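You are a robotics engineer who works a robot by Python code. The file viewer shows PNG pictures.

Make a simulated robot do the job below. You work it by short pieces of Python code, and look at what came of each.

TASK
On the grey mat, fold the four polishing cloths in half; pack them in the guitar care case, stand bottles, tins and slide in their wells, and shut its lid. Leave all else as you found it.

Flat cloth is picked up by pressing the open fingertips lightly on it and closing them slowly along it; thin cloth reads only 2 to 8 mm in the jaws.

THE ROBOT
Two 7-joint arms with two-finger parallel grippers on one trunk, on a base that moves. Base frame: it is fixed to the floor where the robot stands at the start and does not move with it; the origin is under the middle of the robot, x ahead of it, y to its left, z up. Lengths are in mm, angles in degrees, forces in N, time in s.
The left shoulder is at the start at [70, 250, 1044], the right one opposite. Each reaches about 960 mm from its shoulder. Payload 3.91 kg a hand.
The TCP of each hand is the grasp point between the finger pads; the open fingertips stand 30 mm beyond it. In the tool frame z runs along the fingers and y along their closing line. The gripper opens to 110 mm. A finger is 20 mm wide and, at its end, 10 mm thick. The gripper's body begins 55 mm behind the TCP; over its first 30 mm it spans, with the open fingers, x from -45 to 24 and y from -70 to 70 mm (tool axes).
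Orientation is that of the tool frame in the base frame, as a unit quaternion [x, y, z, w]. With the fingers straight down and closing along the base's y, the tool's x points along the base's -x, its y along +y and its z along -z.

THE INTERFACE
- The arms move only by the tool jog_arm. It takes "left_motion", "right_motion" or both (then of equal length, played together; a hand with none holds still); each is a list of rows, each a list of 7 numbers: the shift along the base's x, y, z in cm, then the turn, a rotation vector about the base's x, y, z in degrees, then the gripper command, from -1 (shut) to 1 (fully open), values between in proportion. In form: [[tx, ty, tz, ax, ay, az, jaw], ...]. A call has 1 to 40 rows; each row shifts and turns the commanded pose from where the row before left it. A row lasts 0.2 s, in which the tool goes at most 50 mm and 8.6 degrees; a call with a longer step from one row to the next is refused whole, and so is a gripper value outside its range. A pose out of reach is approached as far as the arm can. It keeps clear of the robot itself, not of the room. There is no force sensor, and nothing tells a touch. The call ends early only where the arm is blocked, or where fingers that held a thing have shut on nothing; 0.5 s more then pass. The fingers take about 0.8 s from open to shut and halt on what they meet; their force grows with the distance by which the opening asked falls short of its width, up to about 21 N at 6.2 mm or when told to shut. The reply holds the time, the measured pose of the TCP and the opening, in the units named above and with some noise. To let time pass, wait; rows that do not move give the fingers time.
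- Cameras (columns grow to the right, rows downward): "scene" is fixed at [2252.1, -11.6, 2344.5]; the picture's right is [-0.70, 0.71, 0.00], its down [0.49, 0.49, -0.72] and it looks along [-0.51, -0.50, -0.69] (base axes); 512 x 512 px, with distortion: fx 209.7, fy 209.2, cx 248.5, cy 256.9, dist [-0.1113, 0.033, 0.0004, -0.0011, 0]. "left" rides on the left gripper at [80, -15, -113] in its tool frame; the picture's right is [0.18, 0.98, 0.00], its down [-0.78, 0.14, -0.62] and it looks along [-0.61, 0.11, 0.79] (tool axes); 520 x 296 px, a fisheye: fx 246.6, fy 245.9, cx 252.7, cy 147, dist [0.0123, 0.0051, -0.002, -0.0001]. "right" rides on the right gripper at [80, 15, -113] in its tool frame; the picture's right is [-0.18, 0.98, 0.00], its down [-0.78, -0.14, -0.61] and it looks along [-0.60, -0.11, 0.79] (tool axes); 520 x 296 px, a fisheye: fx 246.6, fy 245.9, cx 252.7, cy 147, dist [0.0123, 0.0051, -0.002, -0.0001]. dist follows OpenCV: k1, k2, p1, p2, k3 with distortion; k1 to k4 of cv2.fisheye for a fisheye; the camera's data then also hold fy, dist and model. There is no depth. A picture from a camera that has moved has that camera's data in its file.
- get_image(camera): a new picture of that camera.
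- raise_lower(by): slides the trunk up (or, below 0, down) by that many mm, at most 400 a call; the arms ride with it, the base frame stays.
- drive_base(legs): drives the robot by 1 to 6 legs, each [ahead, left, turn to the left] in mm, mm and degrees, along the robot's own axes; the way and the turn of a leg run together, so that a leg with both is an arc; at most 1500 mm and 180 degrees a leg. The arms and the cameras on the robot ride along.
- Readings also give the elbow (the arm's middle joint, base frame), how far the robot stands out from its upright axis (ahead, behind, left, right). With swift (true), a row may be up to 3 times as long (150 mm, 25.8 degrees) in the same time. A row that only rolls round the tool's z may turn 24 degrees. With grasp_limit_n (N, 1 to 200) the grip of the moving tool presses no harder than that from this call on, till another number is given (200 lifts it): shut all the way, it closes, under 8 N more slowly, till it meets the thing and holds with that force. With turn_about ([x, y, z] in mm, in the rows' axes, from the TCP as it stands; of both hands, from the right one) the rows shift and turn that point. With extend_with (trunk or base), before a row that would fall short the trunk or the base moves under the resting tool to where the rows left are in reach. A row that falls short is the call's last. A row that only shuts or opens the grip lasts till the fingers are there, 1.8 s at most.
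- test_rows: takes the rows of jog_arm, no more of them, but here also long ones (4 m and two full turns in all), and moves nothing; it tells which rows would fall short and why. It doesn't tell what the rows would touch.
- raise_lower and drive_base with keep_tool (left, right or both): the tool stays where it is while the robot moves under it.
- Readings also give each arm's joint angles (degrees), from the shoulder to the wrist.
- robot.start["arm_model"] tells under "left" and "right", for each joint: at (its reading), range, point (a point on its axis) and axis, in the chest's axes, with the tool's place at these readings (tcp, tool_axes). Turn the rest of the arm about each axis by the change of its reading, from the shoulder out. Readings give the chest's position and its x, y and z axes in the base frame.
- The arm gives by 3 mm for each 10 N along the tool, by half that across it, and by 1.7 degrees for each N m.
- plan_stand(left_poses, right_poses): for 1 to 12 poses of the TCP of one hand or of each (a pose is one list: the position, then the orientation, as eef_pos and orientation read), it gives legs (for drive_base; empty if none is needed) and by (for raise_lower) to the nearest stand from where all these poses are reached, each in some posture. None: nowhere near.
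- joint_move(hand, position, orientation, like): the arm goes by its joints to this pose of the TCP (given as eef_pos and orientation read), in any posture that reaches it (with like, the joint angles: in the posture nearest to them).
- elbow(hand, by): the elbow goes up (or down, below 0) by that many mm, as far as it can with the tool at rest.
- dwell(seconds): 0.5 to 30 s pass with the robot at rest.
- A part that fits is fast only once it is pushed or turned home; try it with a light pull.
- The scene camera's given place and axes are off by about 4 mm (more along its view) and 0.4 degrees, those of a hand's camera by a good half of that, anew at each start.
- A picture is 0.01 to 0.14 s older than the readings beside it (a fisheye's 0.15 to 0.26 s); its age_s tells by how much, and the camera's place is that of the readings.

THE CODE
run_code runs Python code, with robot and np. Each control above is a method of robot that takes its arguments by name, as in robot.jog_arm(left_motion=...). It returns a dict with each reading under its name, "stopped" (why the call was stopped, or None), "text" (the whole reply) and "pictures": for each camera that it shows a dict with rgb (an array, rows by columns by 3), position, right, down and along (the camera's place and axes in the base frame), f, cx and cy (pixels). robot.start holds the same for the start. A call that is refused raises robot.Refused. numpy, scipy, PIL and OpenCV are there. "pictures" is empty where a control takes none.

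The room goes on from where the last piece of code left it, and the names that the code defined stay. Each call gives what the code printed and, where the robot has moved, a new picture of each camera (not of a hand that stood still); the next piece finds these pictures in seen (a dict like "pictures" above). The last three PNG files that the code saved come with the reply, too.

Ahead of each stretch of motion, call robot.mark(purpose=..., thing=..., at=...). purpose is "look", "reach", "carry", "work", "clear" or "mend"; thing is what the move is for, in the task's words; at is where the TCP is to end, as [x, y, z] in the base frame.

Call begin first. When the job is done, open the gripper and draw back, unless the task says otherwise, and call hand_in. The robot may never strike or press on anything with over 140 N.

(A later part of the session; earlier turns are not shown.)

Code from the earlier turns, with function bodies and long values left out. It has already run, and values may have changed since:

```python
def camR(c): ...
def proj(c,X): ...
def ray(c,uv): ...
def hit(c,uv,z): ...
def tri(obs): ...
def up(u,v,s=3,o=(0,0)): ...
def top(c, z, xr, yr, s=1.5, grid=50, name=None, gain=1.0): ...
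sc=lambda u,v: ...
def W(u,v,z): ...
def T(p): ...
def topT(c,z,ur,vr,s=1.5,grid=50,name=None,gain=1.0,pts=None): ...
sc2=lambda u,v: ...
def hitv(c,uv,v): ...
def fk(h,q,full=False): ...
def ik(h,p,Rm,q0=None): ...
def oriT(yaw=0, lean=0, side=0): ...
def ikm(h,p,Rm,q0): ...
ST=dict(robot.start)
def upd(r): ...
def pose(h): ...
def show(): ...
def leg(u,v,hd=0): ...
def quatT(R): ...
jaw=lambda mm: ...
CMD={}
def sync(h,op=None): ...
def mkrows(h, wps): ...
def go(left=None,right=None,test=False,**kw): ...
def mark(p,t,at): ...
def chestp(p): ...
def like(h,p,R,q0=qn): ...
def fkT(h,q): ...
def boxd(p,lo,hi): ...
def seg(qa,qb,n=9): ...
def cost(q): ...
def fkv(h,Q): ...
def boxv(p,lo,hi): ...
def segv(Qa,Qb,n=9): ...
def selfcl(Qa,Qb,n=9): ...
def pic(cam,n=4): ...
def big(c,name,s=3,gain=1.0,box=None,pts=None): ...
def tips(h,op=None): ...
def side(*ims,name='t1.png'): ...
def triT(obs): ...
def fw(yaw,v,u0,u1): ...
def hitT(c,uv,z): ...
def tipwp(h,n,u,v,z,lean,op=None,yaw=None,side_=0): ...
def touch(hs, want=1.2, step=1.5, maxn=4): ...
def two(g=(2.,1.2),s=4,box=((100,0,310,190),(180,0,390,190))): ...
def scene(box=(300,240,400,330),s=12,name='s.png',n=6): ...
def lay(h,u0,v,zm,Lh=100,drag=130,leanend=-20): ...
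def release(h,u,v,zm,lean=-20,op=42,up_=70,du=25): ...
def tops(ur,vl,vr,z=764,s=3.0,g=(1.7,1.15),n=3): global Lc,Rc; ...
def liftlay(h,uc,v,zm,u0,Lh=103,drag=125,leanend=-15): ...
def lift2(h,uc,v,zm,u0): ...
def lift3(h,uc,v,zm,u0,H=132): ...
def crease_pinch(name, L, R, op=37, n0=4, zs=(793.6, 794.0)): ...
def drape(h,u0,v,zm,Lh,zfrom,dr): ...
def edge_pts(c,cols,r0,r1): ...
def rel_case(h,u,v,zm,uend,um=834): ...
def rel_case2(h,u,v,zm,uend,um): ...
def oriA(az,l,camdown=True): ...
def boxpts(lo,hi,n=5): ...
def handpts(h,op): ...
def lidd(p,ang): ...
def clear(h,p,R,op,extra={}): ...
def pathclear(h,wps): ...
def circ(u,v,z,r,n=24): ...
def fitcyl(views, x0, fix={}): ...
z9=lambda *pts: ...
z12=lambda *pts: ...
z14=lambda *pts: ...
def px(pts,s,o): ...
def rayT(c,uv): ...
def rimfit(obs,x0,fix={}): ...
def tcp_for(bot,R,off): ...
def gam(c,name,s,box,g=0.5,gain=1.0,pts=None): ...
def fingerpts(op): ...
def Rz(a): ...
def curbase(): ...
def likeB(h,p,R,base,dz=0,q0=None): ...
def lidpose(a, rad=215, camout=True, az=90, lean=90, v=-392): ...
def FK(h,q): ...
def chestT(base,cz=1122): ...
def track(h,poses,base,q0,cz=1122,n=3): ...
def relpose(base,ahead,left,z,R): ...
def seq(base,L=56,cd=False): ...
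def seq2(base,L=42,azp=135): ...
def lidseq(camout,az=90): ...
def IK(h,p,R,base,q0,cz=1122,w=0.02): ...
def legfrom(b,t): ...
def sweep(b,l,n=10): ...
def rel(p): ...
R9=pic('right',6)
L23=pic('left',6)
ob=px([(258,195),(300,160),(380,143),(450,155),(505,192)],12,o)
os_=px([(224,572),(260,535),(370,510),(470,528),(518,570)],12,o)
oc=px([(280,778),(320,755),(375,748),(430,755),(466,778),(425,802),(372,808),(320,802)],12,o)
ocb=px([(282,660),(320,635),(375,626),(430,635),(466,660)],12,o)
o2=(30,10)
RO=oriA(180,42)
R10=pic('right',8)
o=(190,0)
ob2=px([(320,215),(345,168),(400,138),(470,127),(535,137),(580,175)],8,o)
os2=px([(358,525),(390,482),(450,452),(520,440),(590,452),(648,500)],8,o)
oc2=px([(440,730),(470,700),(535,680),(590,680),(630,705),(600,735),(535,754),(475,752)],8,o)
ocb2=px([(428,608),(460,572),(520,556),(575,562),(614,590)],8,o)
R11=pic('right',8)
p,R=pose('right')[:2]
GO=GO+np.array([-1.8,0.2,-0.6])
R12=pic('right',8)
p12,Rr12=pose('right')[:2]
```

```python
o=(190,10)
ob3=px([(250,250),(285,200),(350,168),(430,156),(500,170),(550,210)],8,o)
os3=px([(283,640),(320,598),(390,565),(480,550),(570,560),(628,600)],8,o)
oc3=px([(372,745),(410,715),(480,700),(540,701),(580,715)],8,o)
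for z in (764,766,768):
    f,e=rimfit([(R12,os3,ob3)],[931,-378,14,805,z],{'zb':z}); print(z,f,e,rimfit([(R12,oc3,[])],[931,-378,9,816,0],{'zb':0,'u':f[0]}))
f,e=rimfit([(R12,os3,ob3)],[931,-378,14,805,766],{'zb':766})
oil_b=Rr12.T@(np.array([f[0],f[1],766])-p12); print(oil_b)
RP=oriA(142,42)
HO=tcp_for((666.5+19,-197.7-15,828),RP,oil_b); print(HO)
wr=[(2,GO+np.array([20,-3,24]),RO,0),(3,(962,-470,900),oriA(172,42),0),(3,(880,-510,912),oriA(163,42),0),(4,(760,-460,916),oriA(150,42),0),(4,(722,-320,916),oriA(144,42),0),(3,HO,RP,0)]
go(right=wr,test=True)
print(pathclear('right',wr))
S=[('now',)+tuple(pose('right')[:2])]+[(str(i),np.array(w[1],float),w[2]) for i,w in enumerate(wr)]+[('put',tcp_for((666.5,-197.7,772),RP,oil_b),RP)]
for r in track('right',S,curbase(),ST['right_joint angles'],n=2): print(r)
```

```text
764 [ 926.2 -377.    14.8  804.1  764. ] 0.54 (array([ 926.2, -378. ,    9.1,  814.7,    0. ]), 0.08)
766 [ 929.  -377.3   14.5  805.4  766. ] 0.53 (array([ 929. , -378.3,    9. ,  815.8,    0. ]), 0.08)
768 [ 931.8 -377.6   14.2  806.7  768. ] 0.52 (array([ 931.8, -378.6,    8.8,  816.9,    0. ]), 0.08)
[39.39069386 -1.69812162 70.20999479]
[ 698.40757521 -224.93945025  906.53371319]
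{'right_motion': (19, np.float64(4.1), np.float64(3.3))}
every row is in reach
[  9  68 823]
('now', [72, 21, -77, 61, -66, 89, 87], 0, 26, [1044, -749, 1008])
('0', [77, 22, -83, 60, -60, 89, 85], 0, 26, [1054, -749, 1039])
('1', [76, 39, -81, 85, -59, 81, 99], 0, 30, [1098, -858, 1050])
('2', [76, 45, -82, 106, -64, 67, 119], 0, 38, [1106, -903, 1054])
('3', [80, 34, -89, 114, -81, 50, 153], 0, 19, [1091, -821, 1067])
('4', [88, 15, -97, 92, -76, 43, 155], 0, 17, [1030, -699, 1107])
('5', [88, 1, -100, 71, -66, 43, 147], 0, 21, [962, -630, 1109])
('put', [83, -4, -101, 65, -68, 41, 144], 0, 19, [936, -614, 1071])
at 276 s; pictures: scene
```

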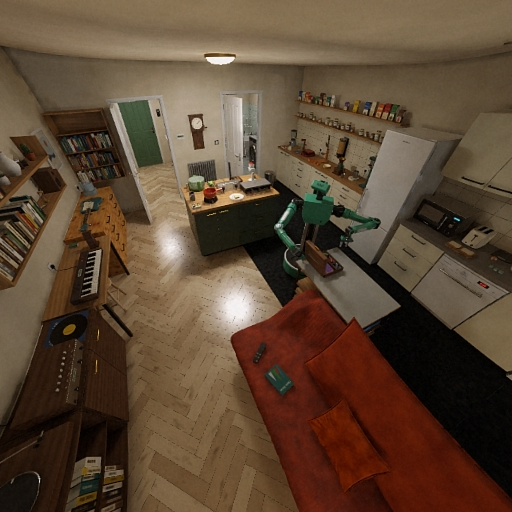

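```python
mark('carry','oil bottle',tuple(tcp_for((666.5,-197.7,772),RP,oil_b)))
go(right=wr[:3]+[(4,(750,-455,920),oriA(149,42),0)])
show()
R13=pic('right',6)
gam(R13,'a.png',4,(100,0,420,200),0.7,1.4)
def forearm_clear(p,R,elb):
    w=np.array(p)-R[:,2]*190
    P=np.array([w+(np.array(elb)-w)*t for t in np.linspace(0,1,30)])
    A=np.radians(100); e=np.array([-np.cos(A),0,np.sin(A)]); n=np.array([np.sin(A),0,np.cos(A)])
    d=P-[871,0,814]; a=d@e; b=d@n; v=P[:,1]
    return np.sqrt(np.maximum(0,np.maximum(-a,a-256))**2+np.maximum(0,np.maximum(-b,b-41))**2+np.maximum(0,np.maximum(-400-v,v+108))**2).min().round()
```

```text
right err [-0.8  0.1  1.1] rot [0.1 0.1 0.1] open 17.6
left [ 461.9 -321.2  908.7] z [ 0.  0. -1.] x [0.43 0.9  0.  ] open 53.1 q [69, 80, -72, 136, -94, 90, 70] elb [  89.9 -309.2 1099. ]
right [ 749.2 -454.9  921.1] z [-0.576  0.345 -0.741] x [ 0.64 -0.38 -0.67] open 17.6 q [70, 30, -76, 114, -90, 60, 157] elb [1072.9 -819.4 1005. ]
base [ 479.6 -837.7] 49.4 chest z 1122.9 t 279.4
at 279 s; pictures: scene, right, a.png
```

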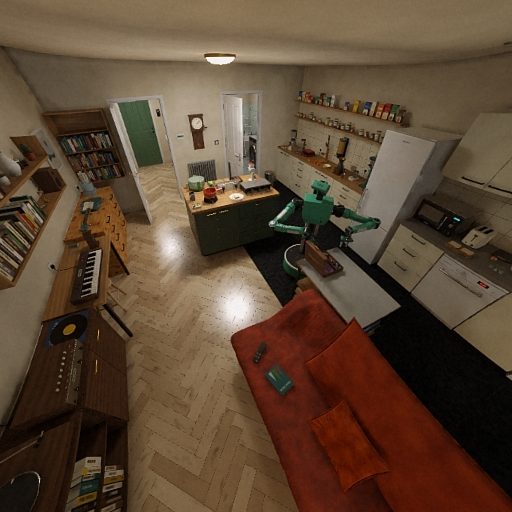

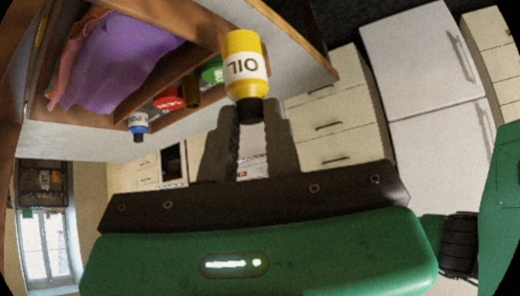

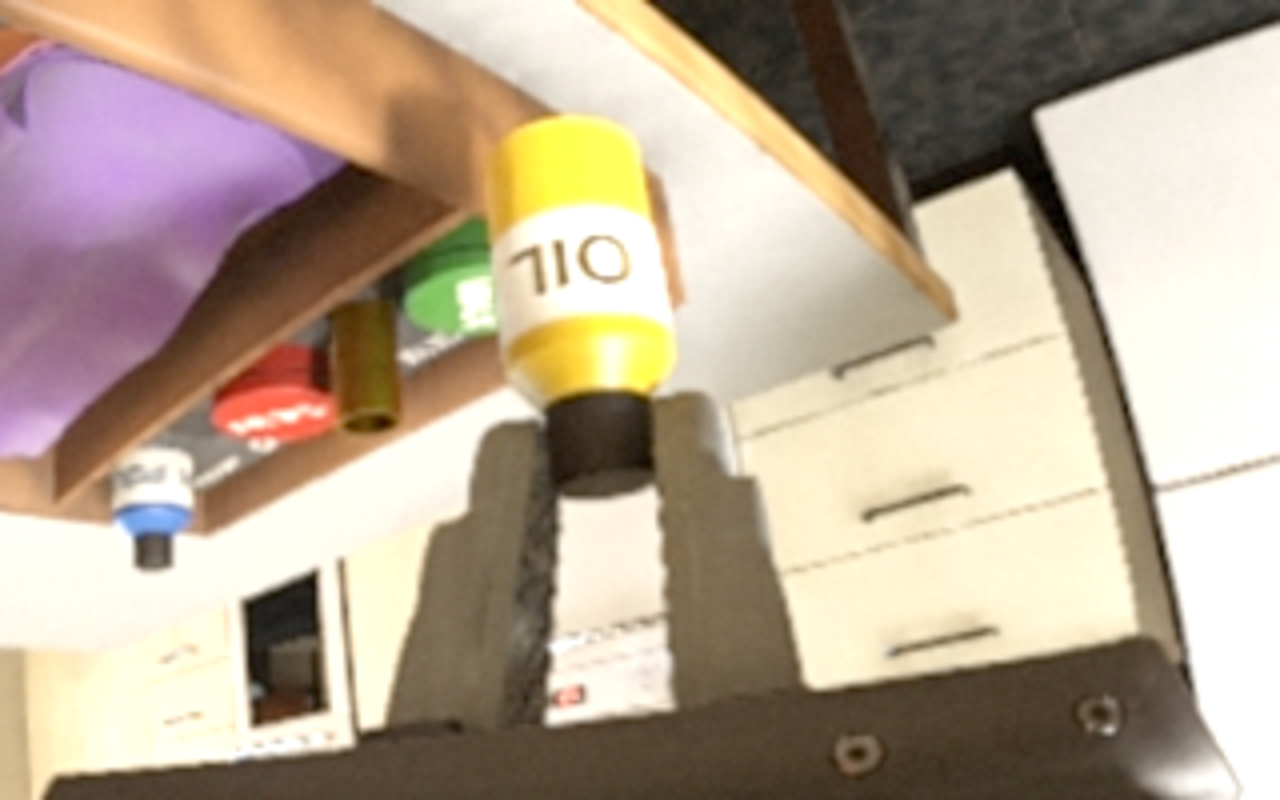

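```python
RP=oriA(140,42)
HO=tcp_for((666.5+12,-197.7-18,828),RP,oil_b); print(HO)
wr=[(4,(713,-325,921),oriA(143,42),0),(3,HO,RP,0)]
go(right=wr,test=True)
print(pathclear('right',wr))
S=[('now',)+tuple(pose('right')[:2]),('a',np.array(wr[0][1],float),wr[0][2]),('b',(np.array(wr[0][1])+HO)/2,oriA(141.5,42)),('H',HO,RP),('put',tcp_for((666.5,-197.7,772),RP,oil_b),RP)]
for s,r in zip(S,track('right',S,curbase(),ST['right_joint angles'],n=2)): print(r,forearm_clear(s[1],s[2],r[4]),forearm_clear(s[1],s[2],np.array(r[4])+[0,0,-70]))
```

```text
[ 690.97256161 -228.38246218  906.53371319]
{'right_motion': (7, np.float64(4.4), np.float64(1.5))}
every row is in reach
[ 32  68 877]
('now', [70, 31, -76, 114, -89, 60, 157], 0, 15, [1075, -816, 1006]) 133.0 133.0
('a', [70, 13, -74, 94, -96, 61, 161], 0, 11, [1011, -708, 995]) 83.0 81.0
('b', [66, 5, -69, 84, -101, 66, 158], 0, 13, [968, -675, 969]) 75.0 72.0
('H', [67, -2, -68, 73, -102, 65, 154], 0, 16, [932, -643, 973]) 73.0 69.0
('put', [65, -4, -72, 66, -101, 59, 150], 0, 19, [912, -636, 961]) 75.0 70.0
at 279 s; pictures: scene
```

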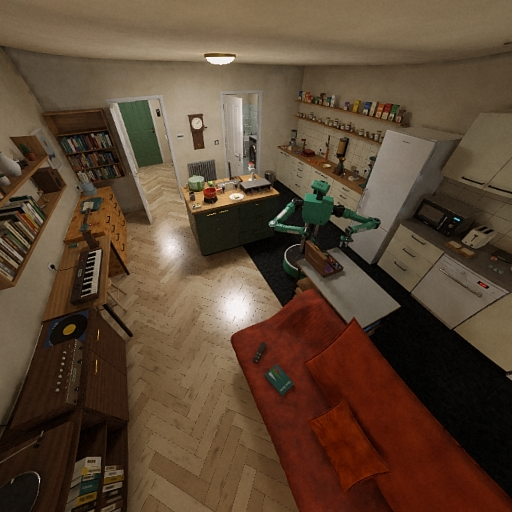

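```python
go(right=wr)
show()
p,R=pose('right')[:2]; print(forearm_clear(p,R,T(ST['right_elbow'])), p+R@oil_b)
R14=pic('right',10)
gam(R14,'a.png',6,(130,0,340,130),0.6,1.8,pts=list(circ(666.5,-197.7,789,15.5)))
```

```text
right err [-0.3 -0.2  0.6] rot [ 0.1 -0.3 -0.1] open 17.6
left [ 461.8 -321.2  908.8] z [ 0.  0. -1.] x [0.43 0.9  0.  ] open 53.1 q [69, 80, -72, 136, -94, 90, 70] elb [  90.6 -309.1 1099. ]
right [ 690.7 -228.6  907.1] z [-0.508  0.432 -0.745] x [ 0.57 -0.48 -0.67] open 17.6 q [74, 0, -77, 72, -94, 58, 155] elb [ 948.7 -645.6 1013.9]
base [ 479.6 -837.7] 49.4 chest z 1123.1 t 281.2
71.0 [ 678.67081762 -215.71897927  828.52970353]
at 281 s; pictures: scene, right, a.png
```

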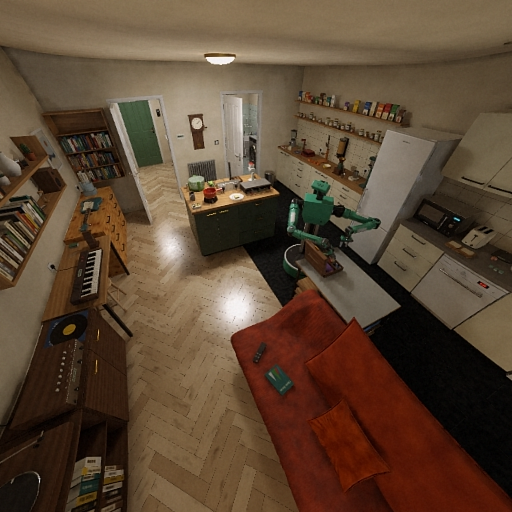

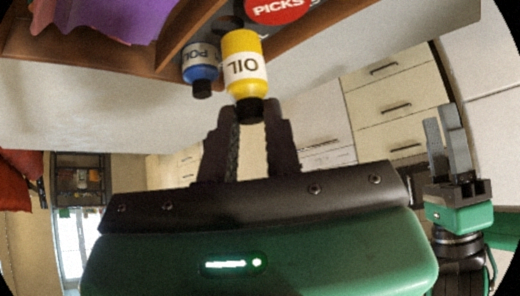

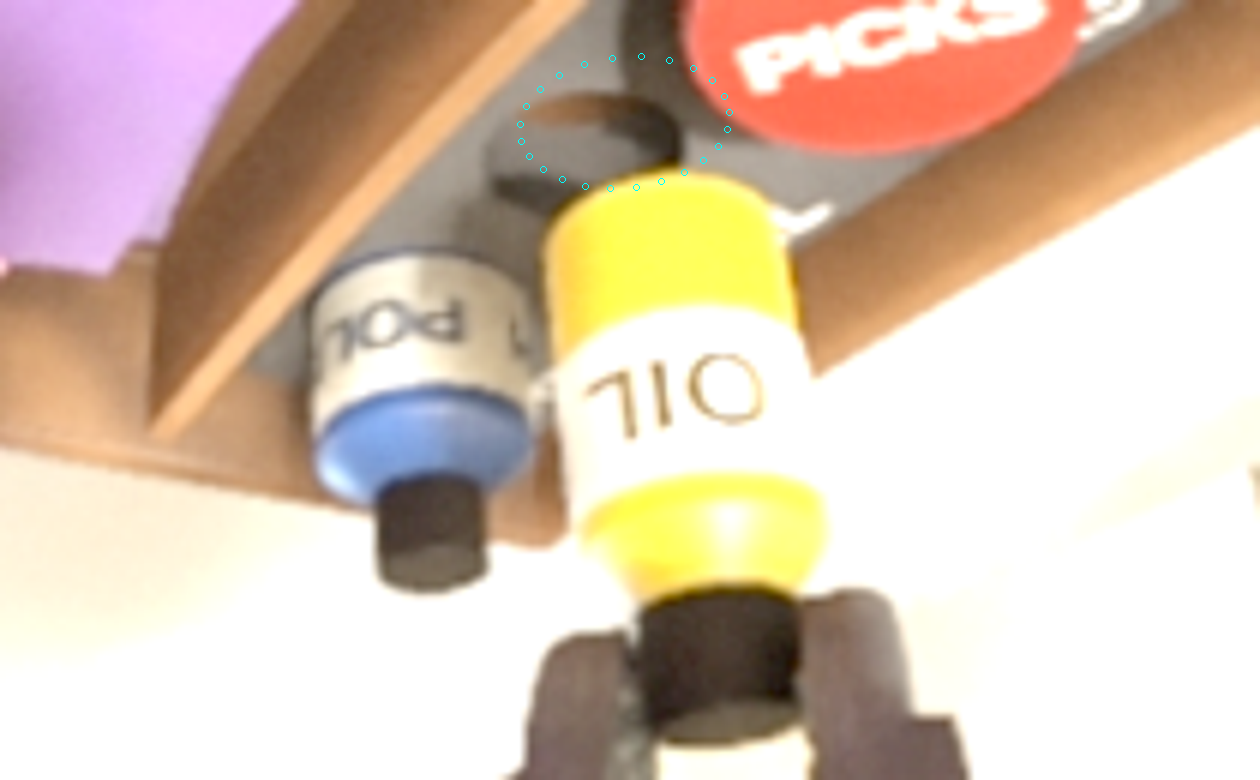

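```python
gam(R14,'a.png',16,(195,0,265,50),0.7,2.5)
gam(R14,'b.png',12,(170,30,240,110),0.8,1.3)
gam(R13,'c.png',10,(115,55,225,150),0.8,1.3)
```

```text
at 281 s; pictures: a.png, b.png, c.png
```

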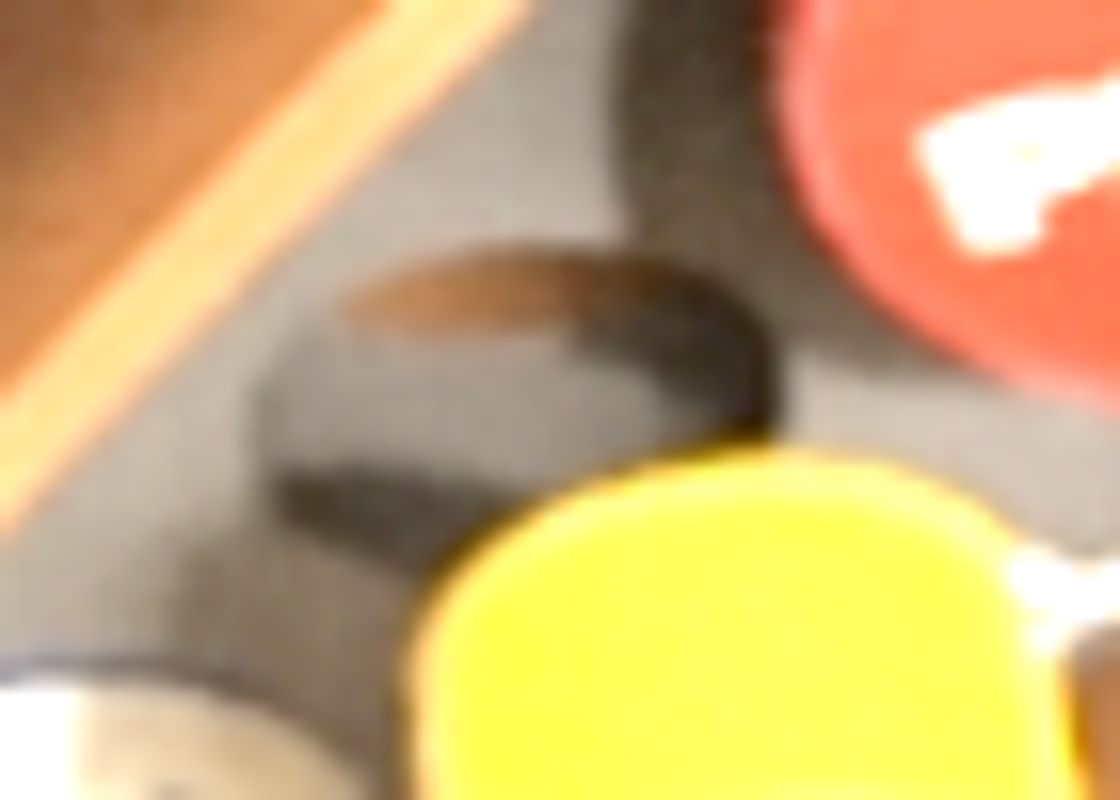

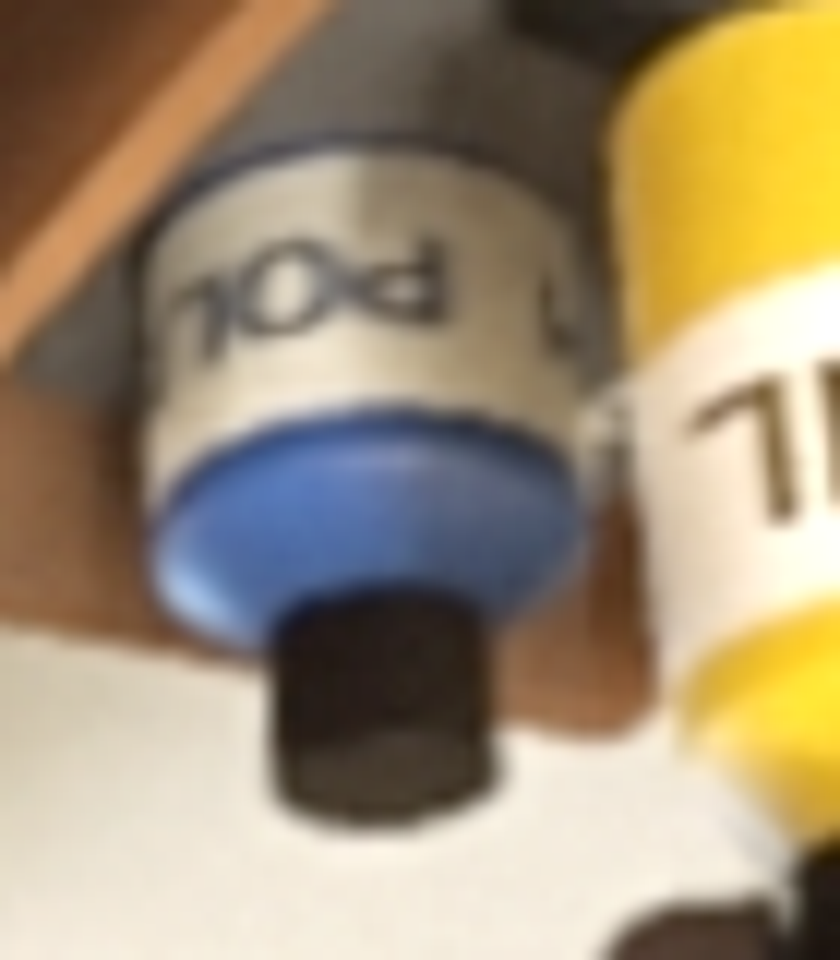

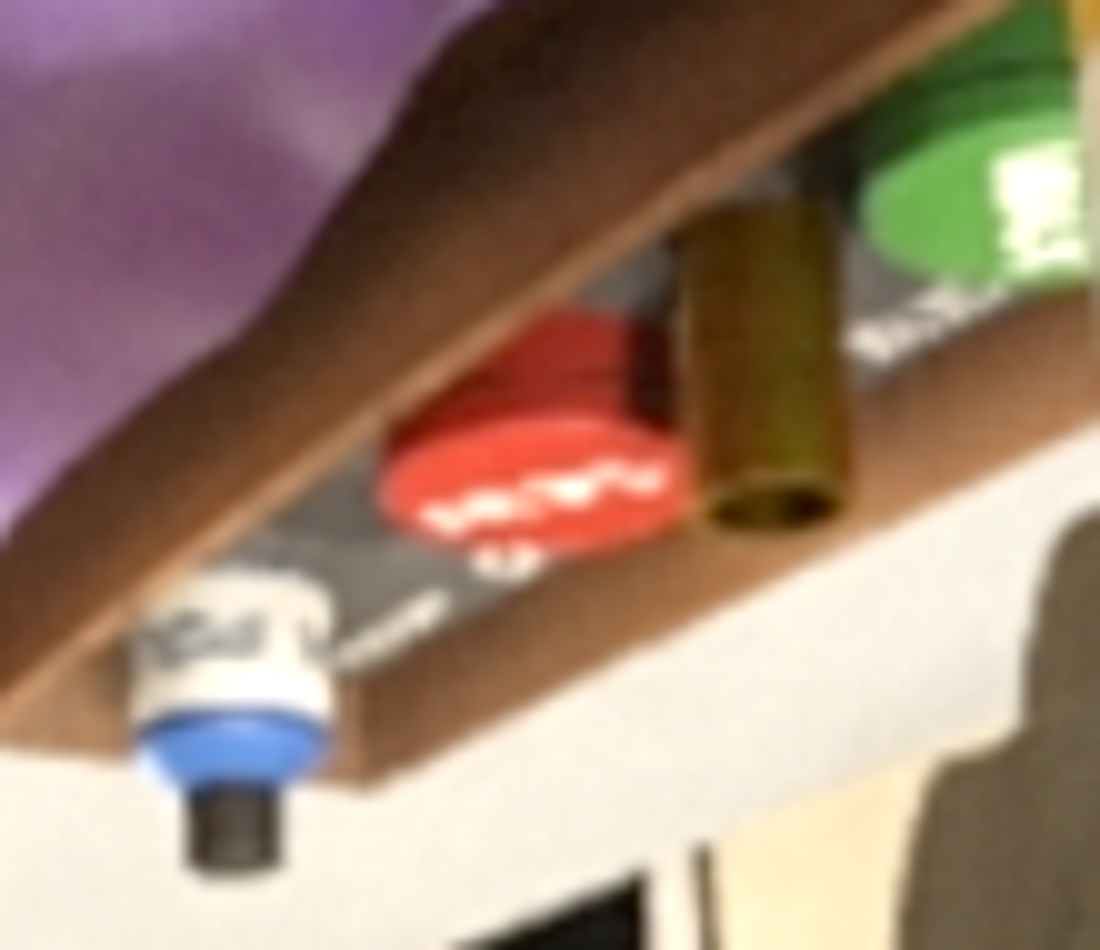

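```python
print(triT([(R14,px([(386,777)],12,(170,30))[0]),(R13,px([(234,862)],10,(115,55))[0])]))
wo=px([(252,440),(270,375),(340,305),(430,260),(540,240),(650,250),(740,290),(785,380),(770,430),(410,575),(320,540),(275,500)],16,(195,0))
pcap=px([(272,785),(310,742),(390,724),(460,735),(500,772),(455,815),(375,831),(305,818)],12,(170,30))
pwell=px([(135,255),(200,175),(280,142),(370,130),(470,150),(550,190)],12,(170,30))
ktop=px([(685,40),(700,85),(745,125),(810,148),(870,154),(950,138),(1020,102),(1075,50)],6,(130,0))
for z in (786,789,792,795):
    a=rimfit([(R14,wo,[])],[666,-197,15,z,0],{'zt':z,'zb':0}); b=rimfit([(R14,pcap,[])],[666,-148,9,z,0],{'zt':z+53.5,'zb':0}); c=rimfit([(R14,pwell,[])],[666,-148,19,z,0],{'zt':z,'zb':0,'r':19}); d=rimfit([(R14,ktop,[])],[666,-250,24,z,0],{'zt':z+20.5,'zb':0})
    print(z,'oil',a[0][:3],a[1],'pcap',b[0][:3],'pwell',c[0][:3],'picks',d[0][:3],d[1])
print(T(R14['position']))
```

```text
(array([ 673.3, -152.8,  846. ]), [0.8, 0.5])
786 oil [ 664.9 -185.8   15.6] 0.66 pcap [ 666.4 -140.6    9.5] pwell [ 665.1 -136.5   19. ] picks [ 665.9 -246.7   25.1] 0.37
789 oil [ 667.2 -188.6   15.3] 0.65 pcap [ 670.  -146.3    9.2] pwell [ 667.1 -140.    19. ] picks [ 668.6 -248.6   24.5] 0.36
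792 oil [ 669.6 -191.4   15. ] 0.64 pcap [ 673.6 -152.     8.9] pwell [ 669.1 -143.4   19. ] picks [ 671.4 -250.4   23.9] 0.35
795 oil [ 672.  -194.2   14.7] 0.63 pcap [ 677.2 -157.8    8.7] pwell [ 671.1 -146.8   19. ] picks [ 674.1 -252.2   23.4] 0.34
[ 784.3 -326.8  937. ]
at 281 s; pictures: none, as the robot has not moved
```

```python
err=np.array([-0.3,-0.2,0.6])
H1=tcp_for((669.5,-193,822),RP,oil_b)-err; H2=tcp_for((668.4,-190,796),RP,oil_b)-err
go(right=[(1,H1,RP,0),(2,H2,RP,0)])
p,R=pose('right')[:2]; print(p+R@oil_b)
R15=pic('right',12)
gam(R15,'a.png',10,(180,0,300,90),0.7,2.0,pts=list(circ(668.4,-190,790.5,15.3)))
```

```text
right err [-1.5 -0.1  0.3] rot [ 0.1 -0.3  0.1] open 17.6
[ 667.59811721 -189.79696241  795.60727629]
at 282 s; pictures: scene, right, a.png
```

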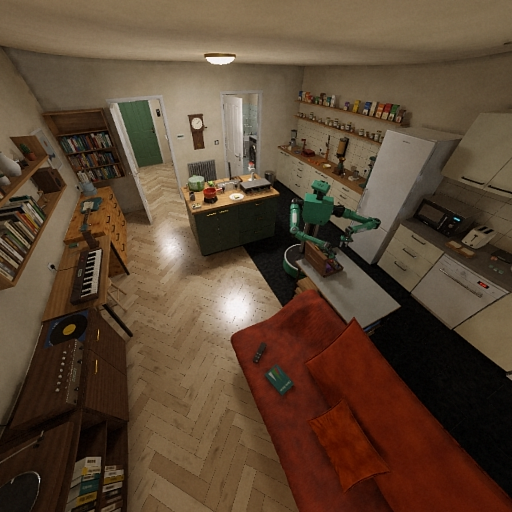

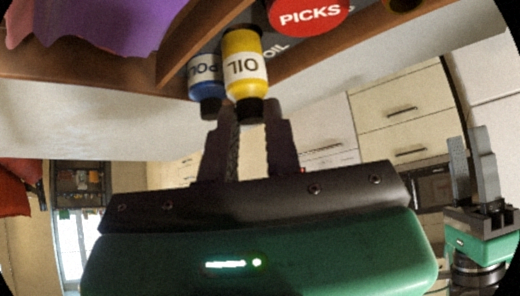

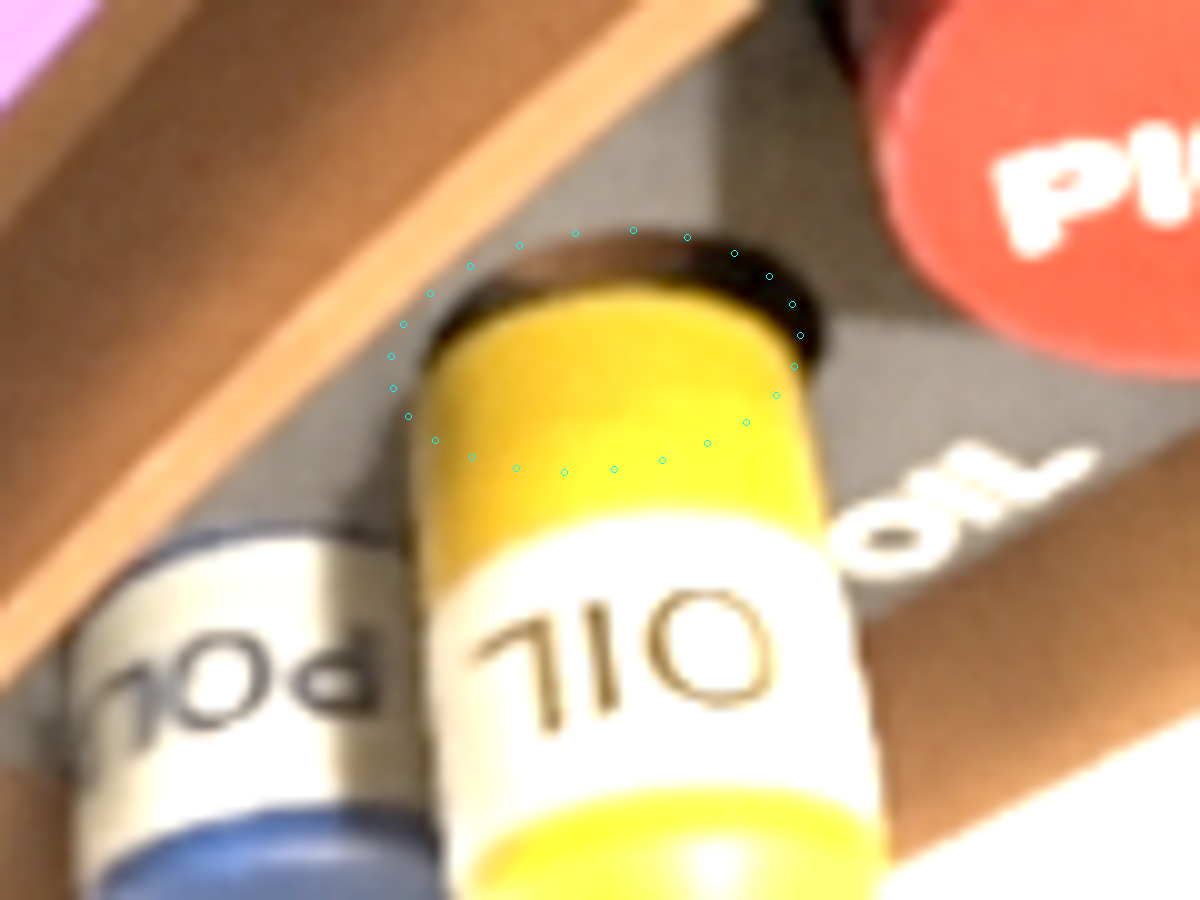

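```python
o=(180,0)
w=px([(415,375),(440,318),(490,275),(560,243),(650,227),(730,238),(790,272),(822,322),(812,375)],10,o)
s=px([(415,410),(445,355),(500,315),(570,290),(640,284),(710,294),(765,322),(795,370)],10,o)
for z in (788,790.5,793): print(z,rimfit([(R15,w,[])],[666,-190,15,z,0],{'zt':z,'zb':0}))
print(rimfit([(R15,s,[])],[666,-190,15,795.6,0],{'zt':795.6,'zb':0}))
print(rimfit([(R15,w,[]),(R14,wo,[])],[666,-190,15,790,0],{'zb':0}))
gam(R15,'a.png',8,(250,0,380,70),0.8,1.2)
gam(R15,'b.png',12,(170,50,240,130),0.8,1.5)
```

```text
788 (array([ 664.5, -188.8,   15.5,  788. ,    0. ]), 0.3)
790.5 (array([ 666.8, -191.2,   15.2,  790.5,    0. ]), 0.3)
793 (array([ 669.2, -193.6,   14.8,  793. ,    0. ]), 0.29)
(array([ 669. , -191.4,   13.9,  795.6,    0. ]), 0.18)
(array([ 680.6, -204.6,   13.6,  805.7,    0. ]), 0.76)
at 282 s; pictures: a.png, b.png
```

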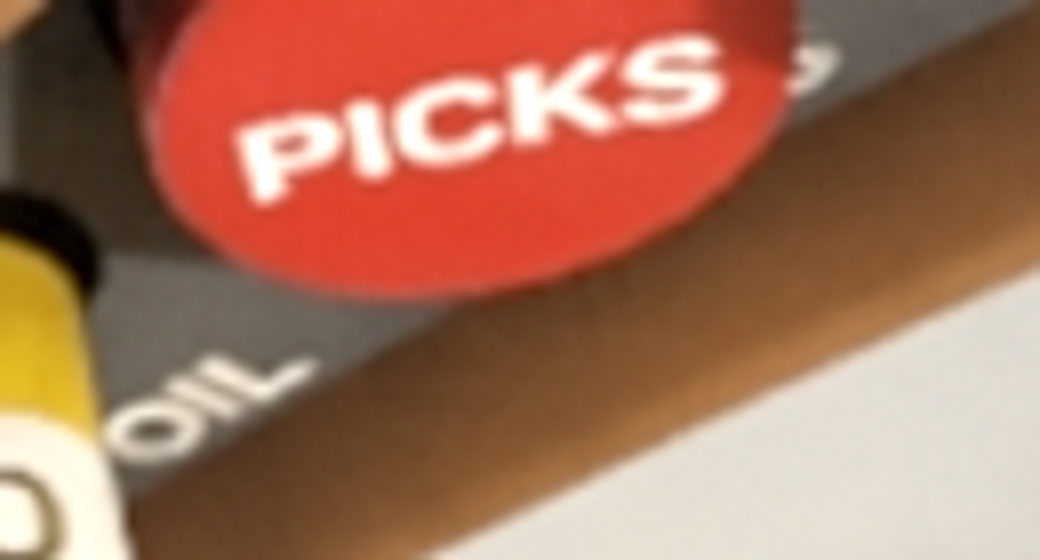

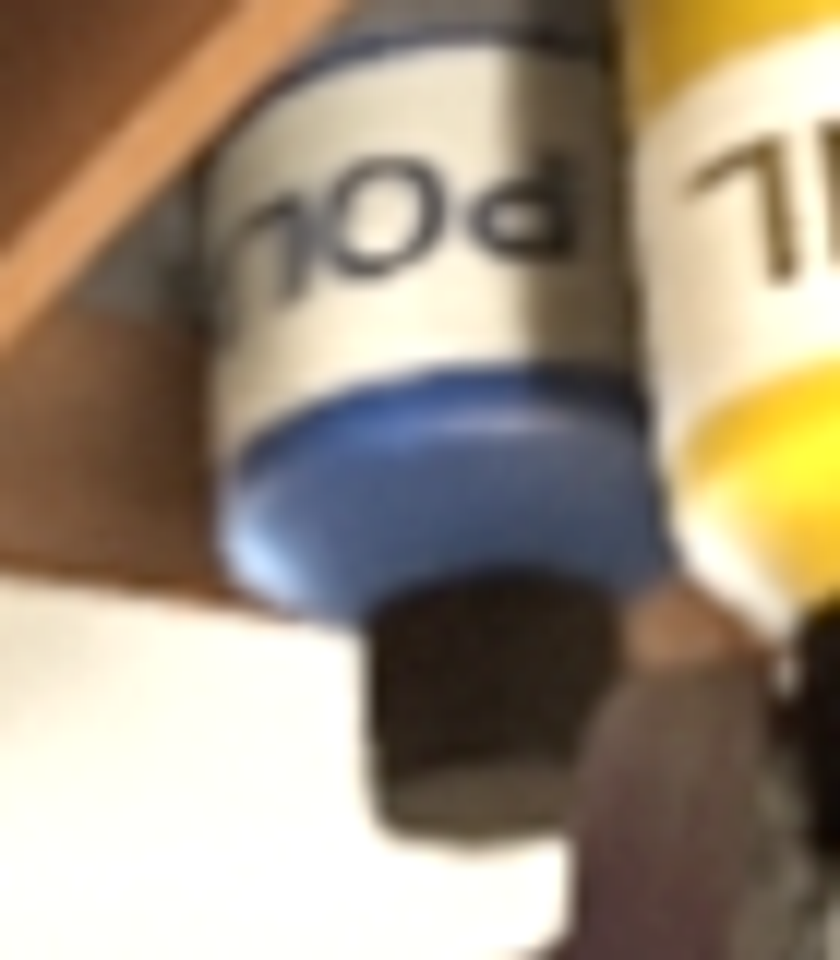

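```python
gam(R15,'a.png',24,(200,25,240,65),0.8,4.0)
z=790.5
print('picks shadow',[hitT(R15,q,z) for q in px([(722,60),(719,150),(722,220)],10,(180,0))])
print('picks shadow R14',[hitT(R14,q,z) for q in px([(625,10),(612,120),(630,220)],16,(195,0))])
kt=px([(155,100),(165,195),(230,262),(310,290),(410,298),(530,283),(640,245),(730,190),(790,110)],8,(250,0))
for zz in (809,811,813): print(rimfit([(R15,kt,[])],[666,-250,24,zz,0],{'zt':zz,'zb':0}))
print('oil shadow',[hitT(R15,q,z) for q in px([(393,410),(365,465),(335,508)],10,(180,0))])
print('oil shadow R14',[hitT(R14,q,z) for q in px([(280,470),(380,463),(480,490),(185,545),(160,620)],16,(195,0))])
```

```text
picks shadow [array([ 682.9, -219.9,  790.5]), array([ 676.9, -213.1,  790.5]), array([ 671.7, -207.6,  790.5])]
picks shadow R14 [array([ 684.2, -219.4,  790.5]), array([ 679.6, -212.5,  790.5]), array([ 673.8, -206.8,  790.5])]
(array([ 666.6, -249.3,   24.4,  809. ,    0. ]), 0.22)
(array([ 668.8, -250.4,   23.9,  811. ,    0. ]), 0.22)
(array([ 671. , -251.5,   23.4,  813. ,    0. ]), 0.21)
oil shadow [array([ 677.6, -176.9,  790.5]), array([ 675.2, -169.7,  790.5]), array([ 673.8, -163.4,  790.5])]
oil shadow R14 [array([ 677.3, -179.3,  790.5]), array([ 672.7, -182.6,  790.5]), array([ 666.3, -183.5,  790.5]), array([ 678.1, -170.6,  790.5]), array([ 675.4, -163.6,  790.5])]
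at 282 s; pictures: a.png
```

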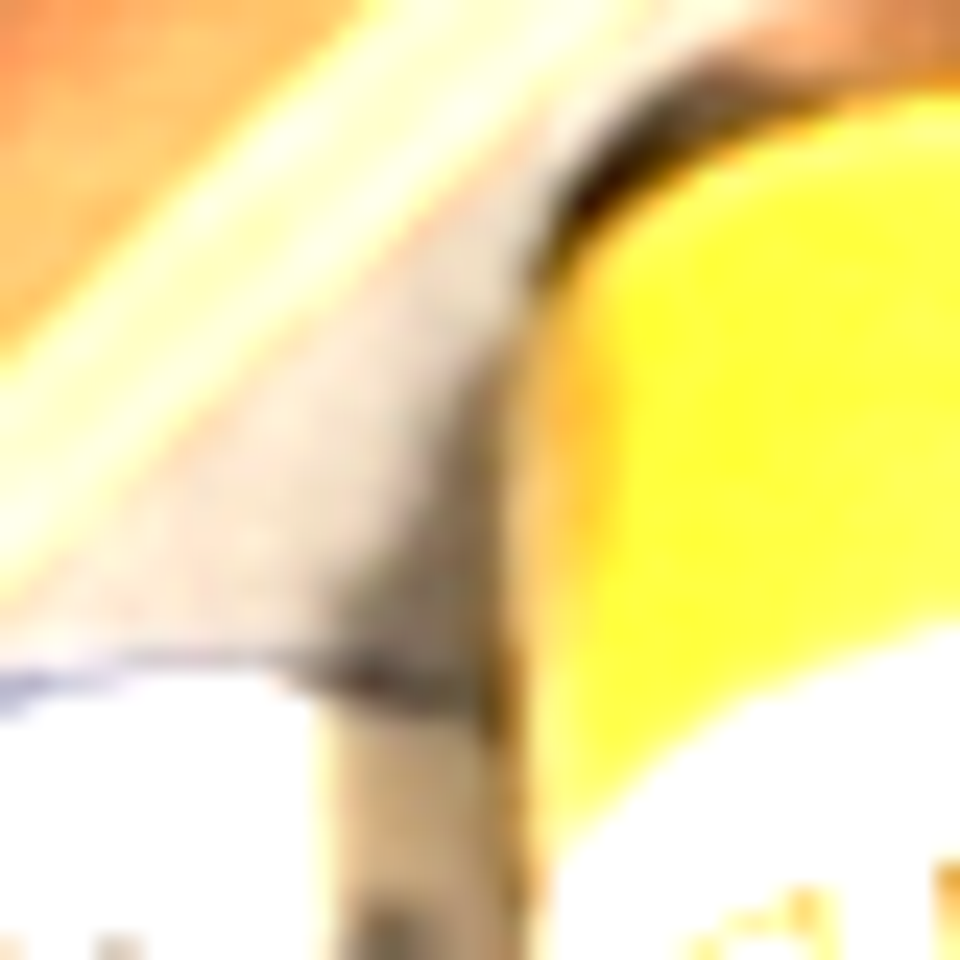

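```python
def sd(c,pts,z):
    P=np.array([hitT(c,q,z) for q in pts]); d=P[-1]-P[0]; return P[:,:2].tolist(), round(float(np.degrees(np.arctan2(d[1],d[0]))),1)
print(sd(L23,px([(480,115),(455,25)],7,(370,0)),787), sd(L23,px([(385,150),(343,10)],7,(370,0)),787))
print(sd(R10,px([(320,165),(50,250)],8,(190,0)),766), sd(R10,px([(320,320),(10,385)],8,(190,0)),766))
print(sd(R15,px([(490,345),(410,480),(330,610)],24,(200,25)),790.5))
SC=pic('scene',2)
for z in (2450,2500,2600): print(hitT(SC,(220,58),z))
```

```text
([[674.9, -300.0], [670.0, -285.5]], 108.7) ([[655.4, -304.8], [648.2, -282.6]], 108.0)
([[943.1, -363.7], [939.2, -332.6]], 97.1) ([[915.0, -357.6], [916.0, -319.3]], 88.5)
([[678.1, -179.0], [676.0, -171.6], [674.0, -164.0]], 105.3)
[ 1154.4 -2052.1  2450. ]
[  704.4 -3405.6  2500. ]
[ -195.6 -6112.4  2600. ]
at 282 s; pictures: none, as the robot has not moved
```

```python
c0=CMD['right'][0].copy()
go(right=[(1,c0+np.array([0,-1.7,0]),RP,0),(2,c0+np.array([0,-1.7,-7]),RP,0)])
p,R=pose('right')[:2]; print(p+R@oil_b)
R16=pic('right',10)
gam(R16,'a.png',8,(180,0,300,130),0.7,1.8)
gam(R15,'b.png',8,(180,0,300,130),0.7,1.8)
```

```text
right err [-1.1  0.1  6.2] rot [ 0.5 -0.   0.1] open 17.6
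[ 667.67544561 -190.75396544  794.66558332]
at 283 s; pictures: scene, a.png, b.png
```

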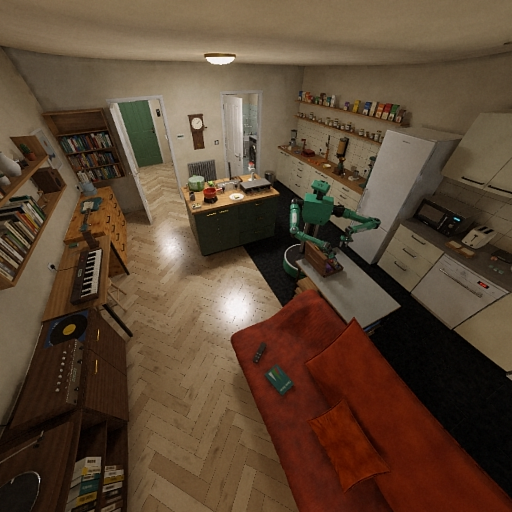

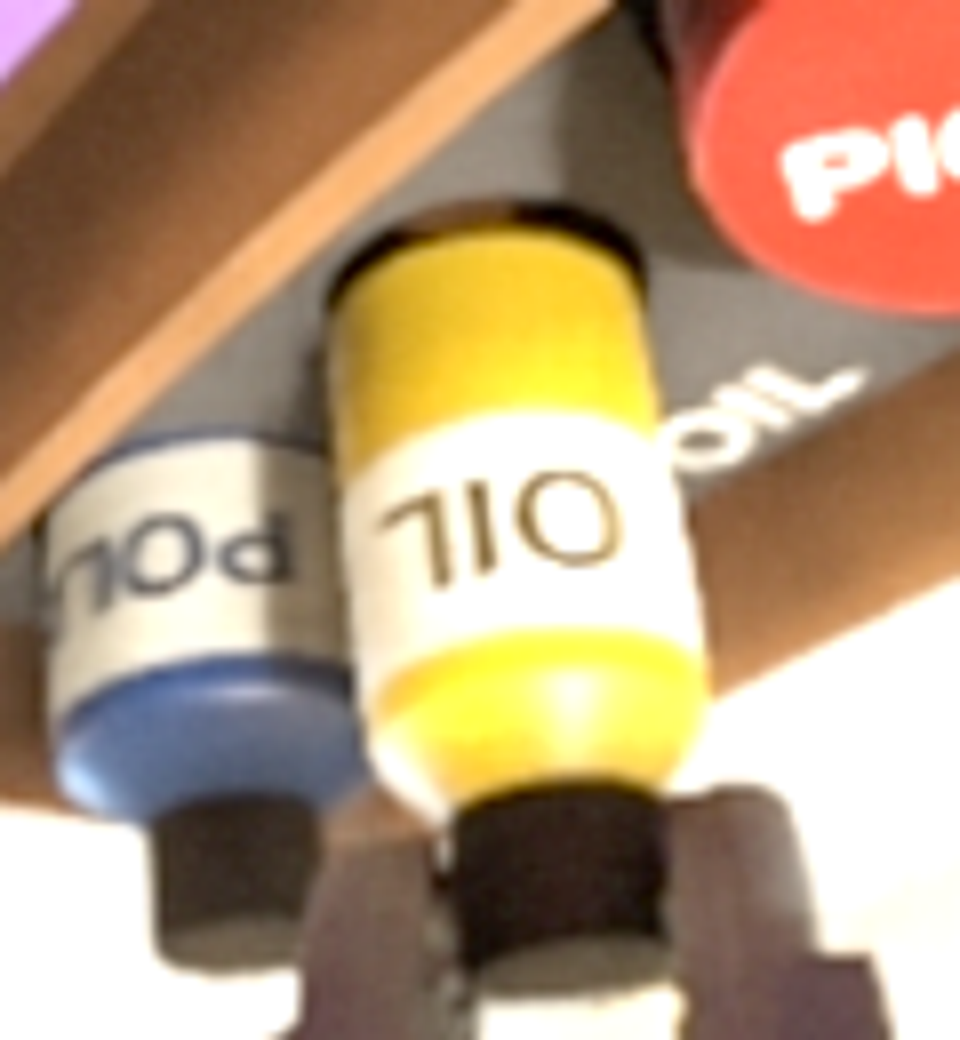

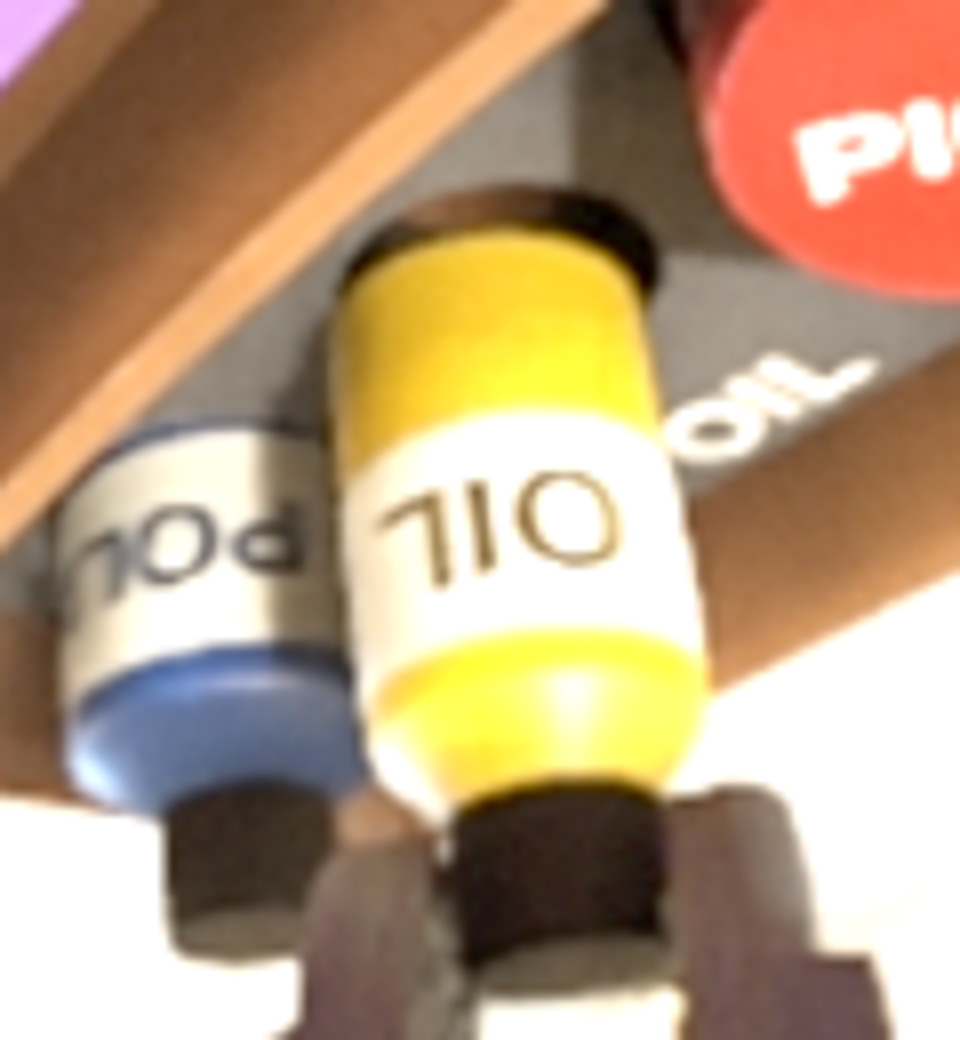

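```python
print(ST['stopped']); print(ST['text'])
show()
SC=pic('scene',8)
gam(SC,'a.png',12,(275,205,365,290),0.8,1.5)
gam(R16,'b.png',16,(212,10,272,55),0.7,2.0)
gam(R16,'c.png',2,(0,0,520,296),0.8,1.2)
```

```text
None
time: 283.0
left_eef_pos: [314.0, -466.8, 909.0]
left_orientation: [0.929, 0.371, 0.001, 0.001]
left_opening: 53.1
left_joint angles: [69.3, 80.4, -72.4, 135.9, -94.5, 90.4, 70.3]
left_elbow: [-27.3, -321.0, 1099.0]
right_eef_pos: [560.3, -436.2, 873.1]
right_orientation: [0.804, -0.473, -0.309, -0.186]
right_opening: 17.6
right_joint angles: [71.2, -4.6, -77.8, 64.4, -93.5, 55.3, 149.9]
right_elbow: [629.9, -921.1, 1000.0]
right joints allow a turn about the tool's z of: [20.0, -320.0]
trunk travel left (down, up): [-558.0, 382.0]
robot x, y, heading: [144.2, -954.4, 28.2]
stands out: [670.0, 290.0, 720.0, 310.0]
chest position: [143.6, -955.2, 1123.2]
chest axes: [[0.881, 0.473, -0.0024], [-0.473, 0.881, -0.0014], [0.0014, 0.0024, 1.0]]
left [ 461.6 -321.7  909. ] z [ 0.003 -0.    -1.   ] x [0.43 0.9  0.  ] open 53.1 q [69, 80, -72, 136, -94, 90, 70] elb [  90.6 -309.1 1099. ]
right [ 680.1 -204.1  873.1] z [-0.513  0.435 -0.74 ] x [ 0.57 -0.47 -0.67] open 17.6 q [71, -5, -78, 64, -94, 55, 150] elb [ 920.4 -631.  1000. ]
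base [ 479.6 -837.7] 49.4 chest z 1123.2 t 283.0
at 283 s; pictures: a.png, b.png, c.png
```

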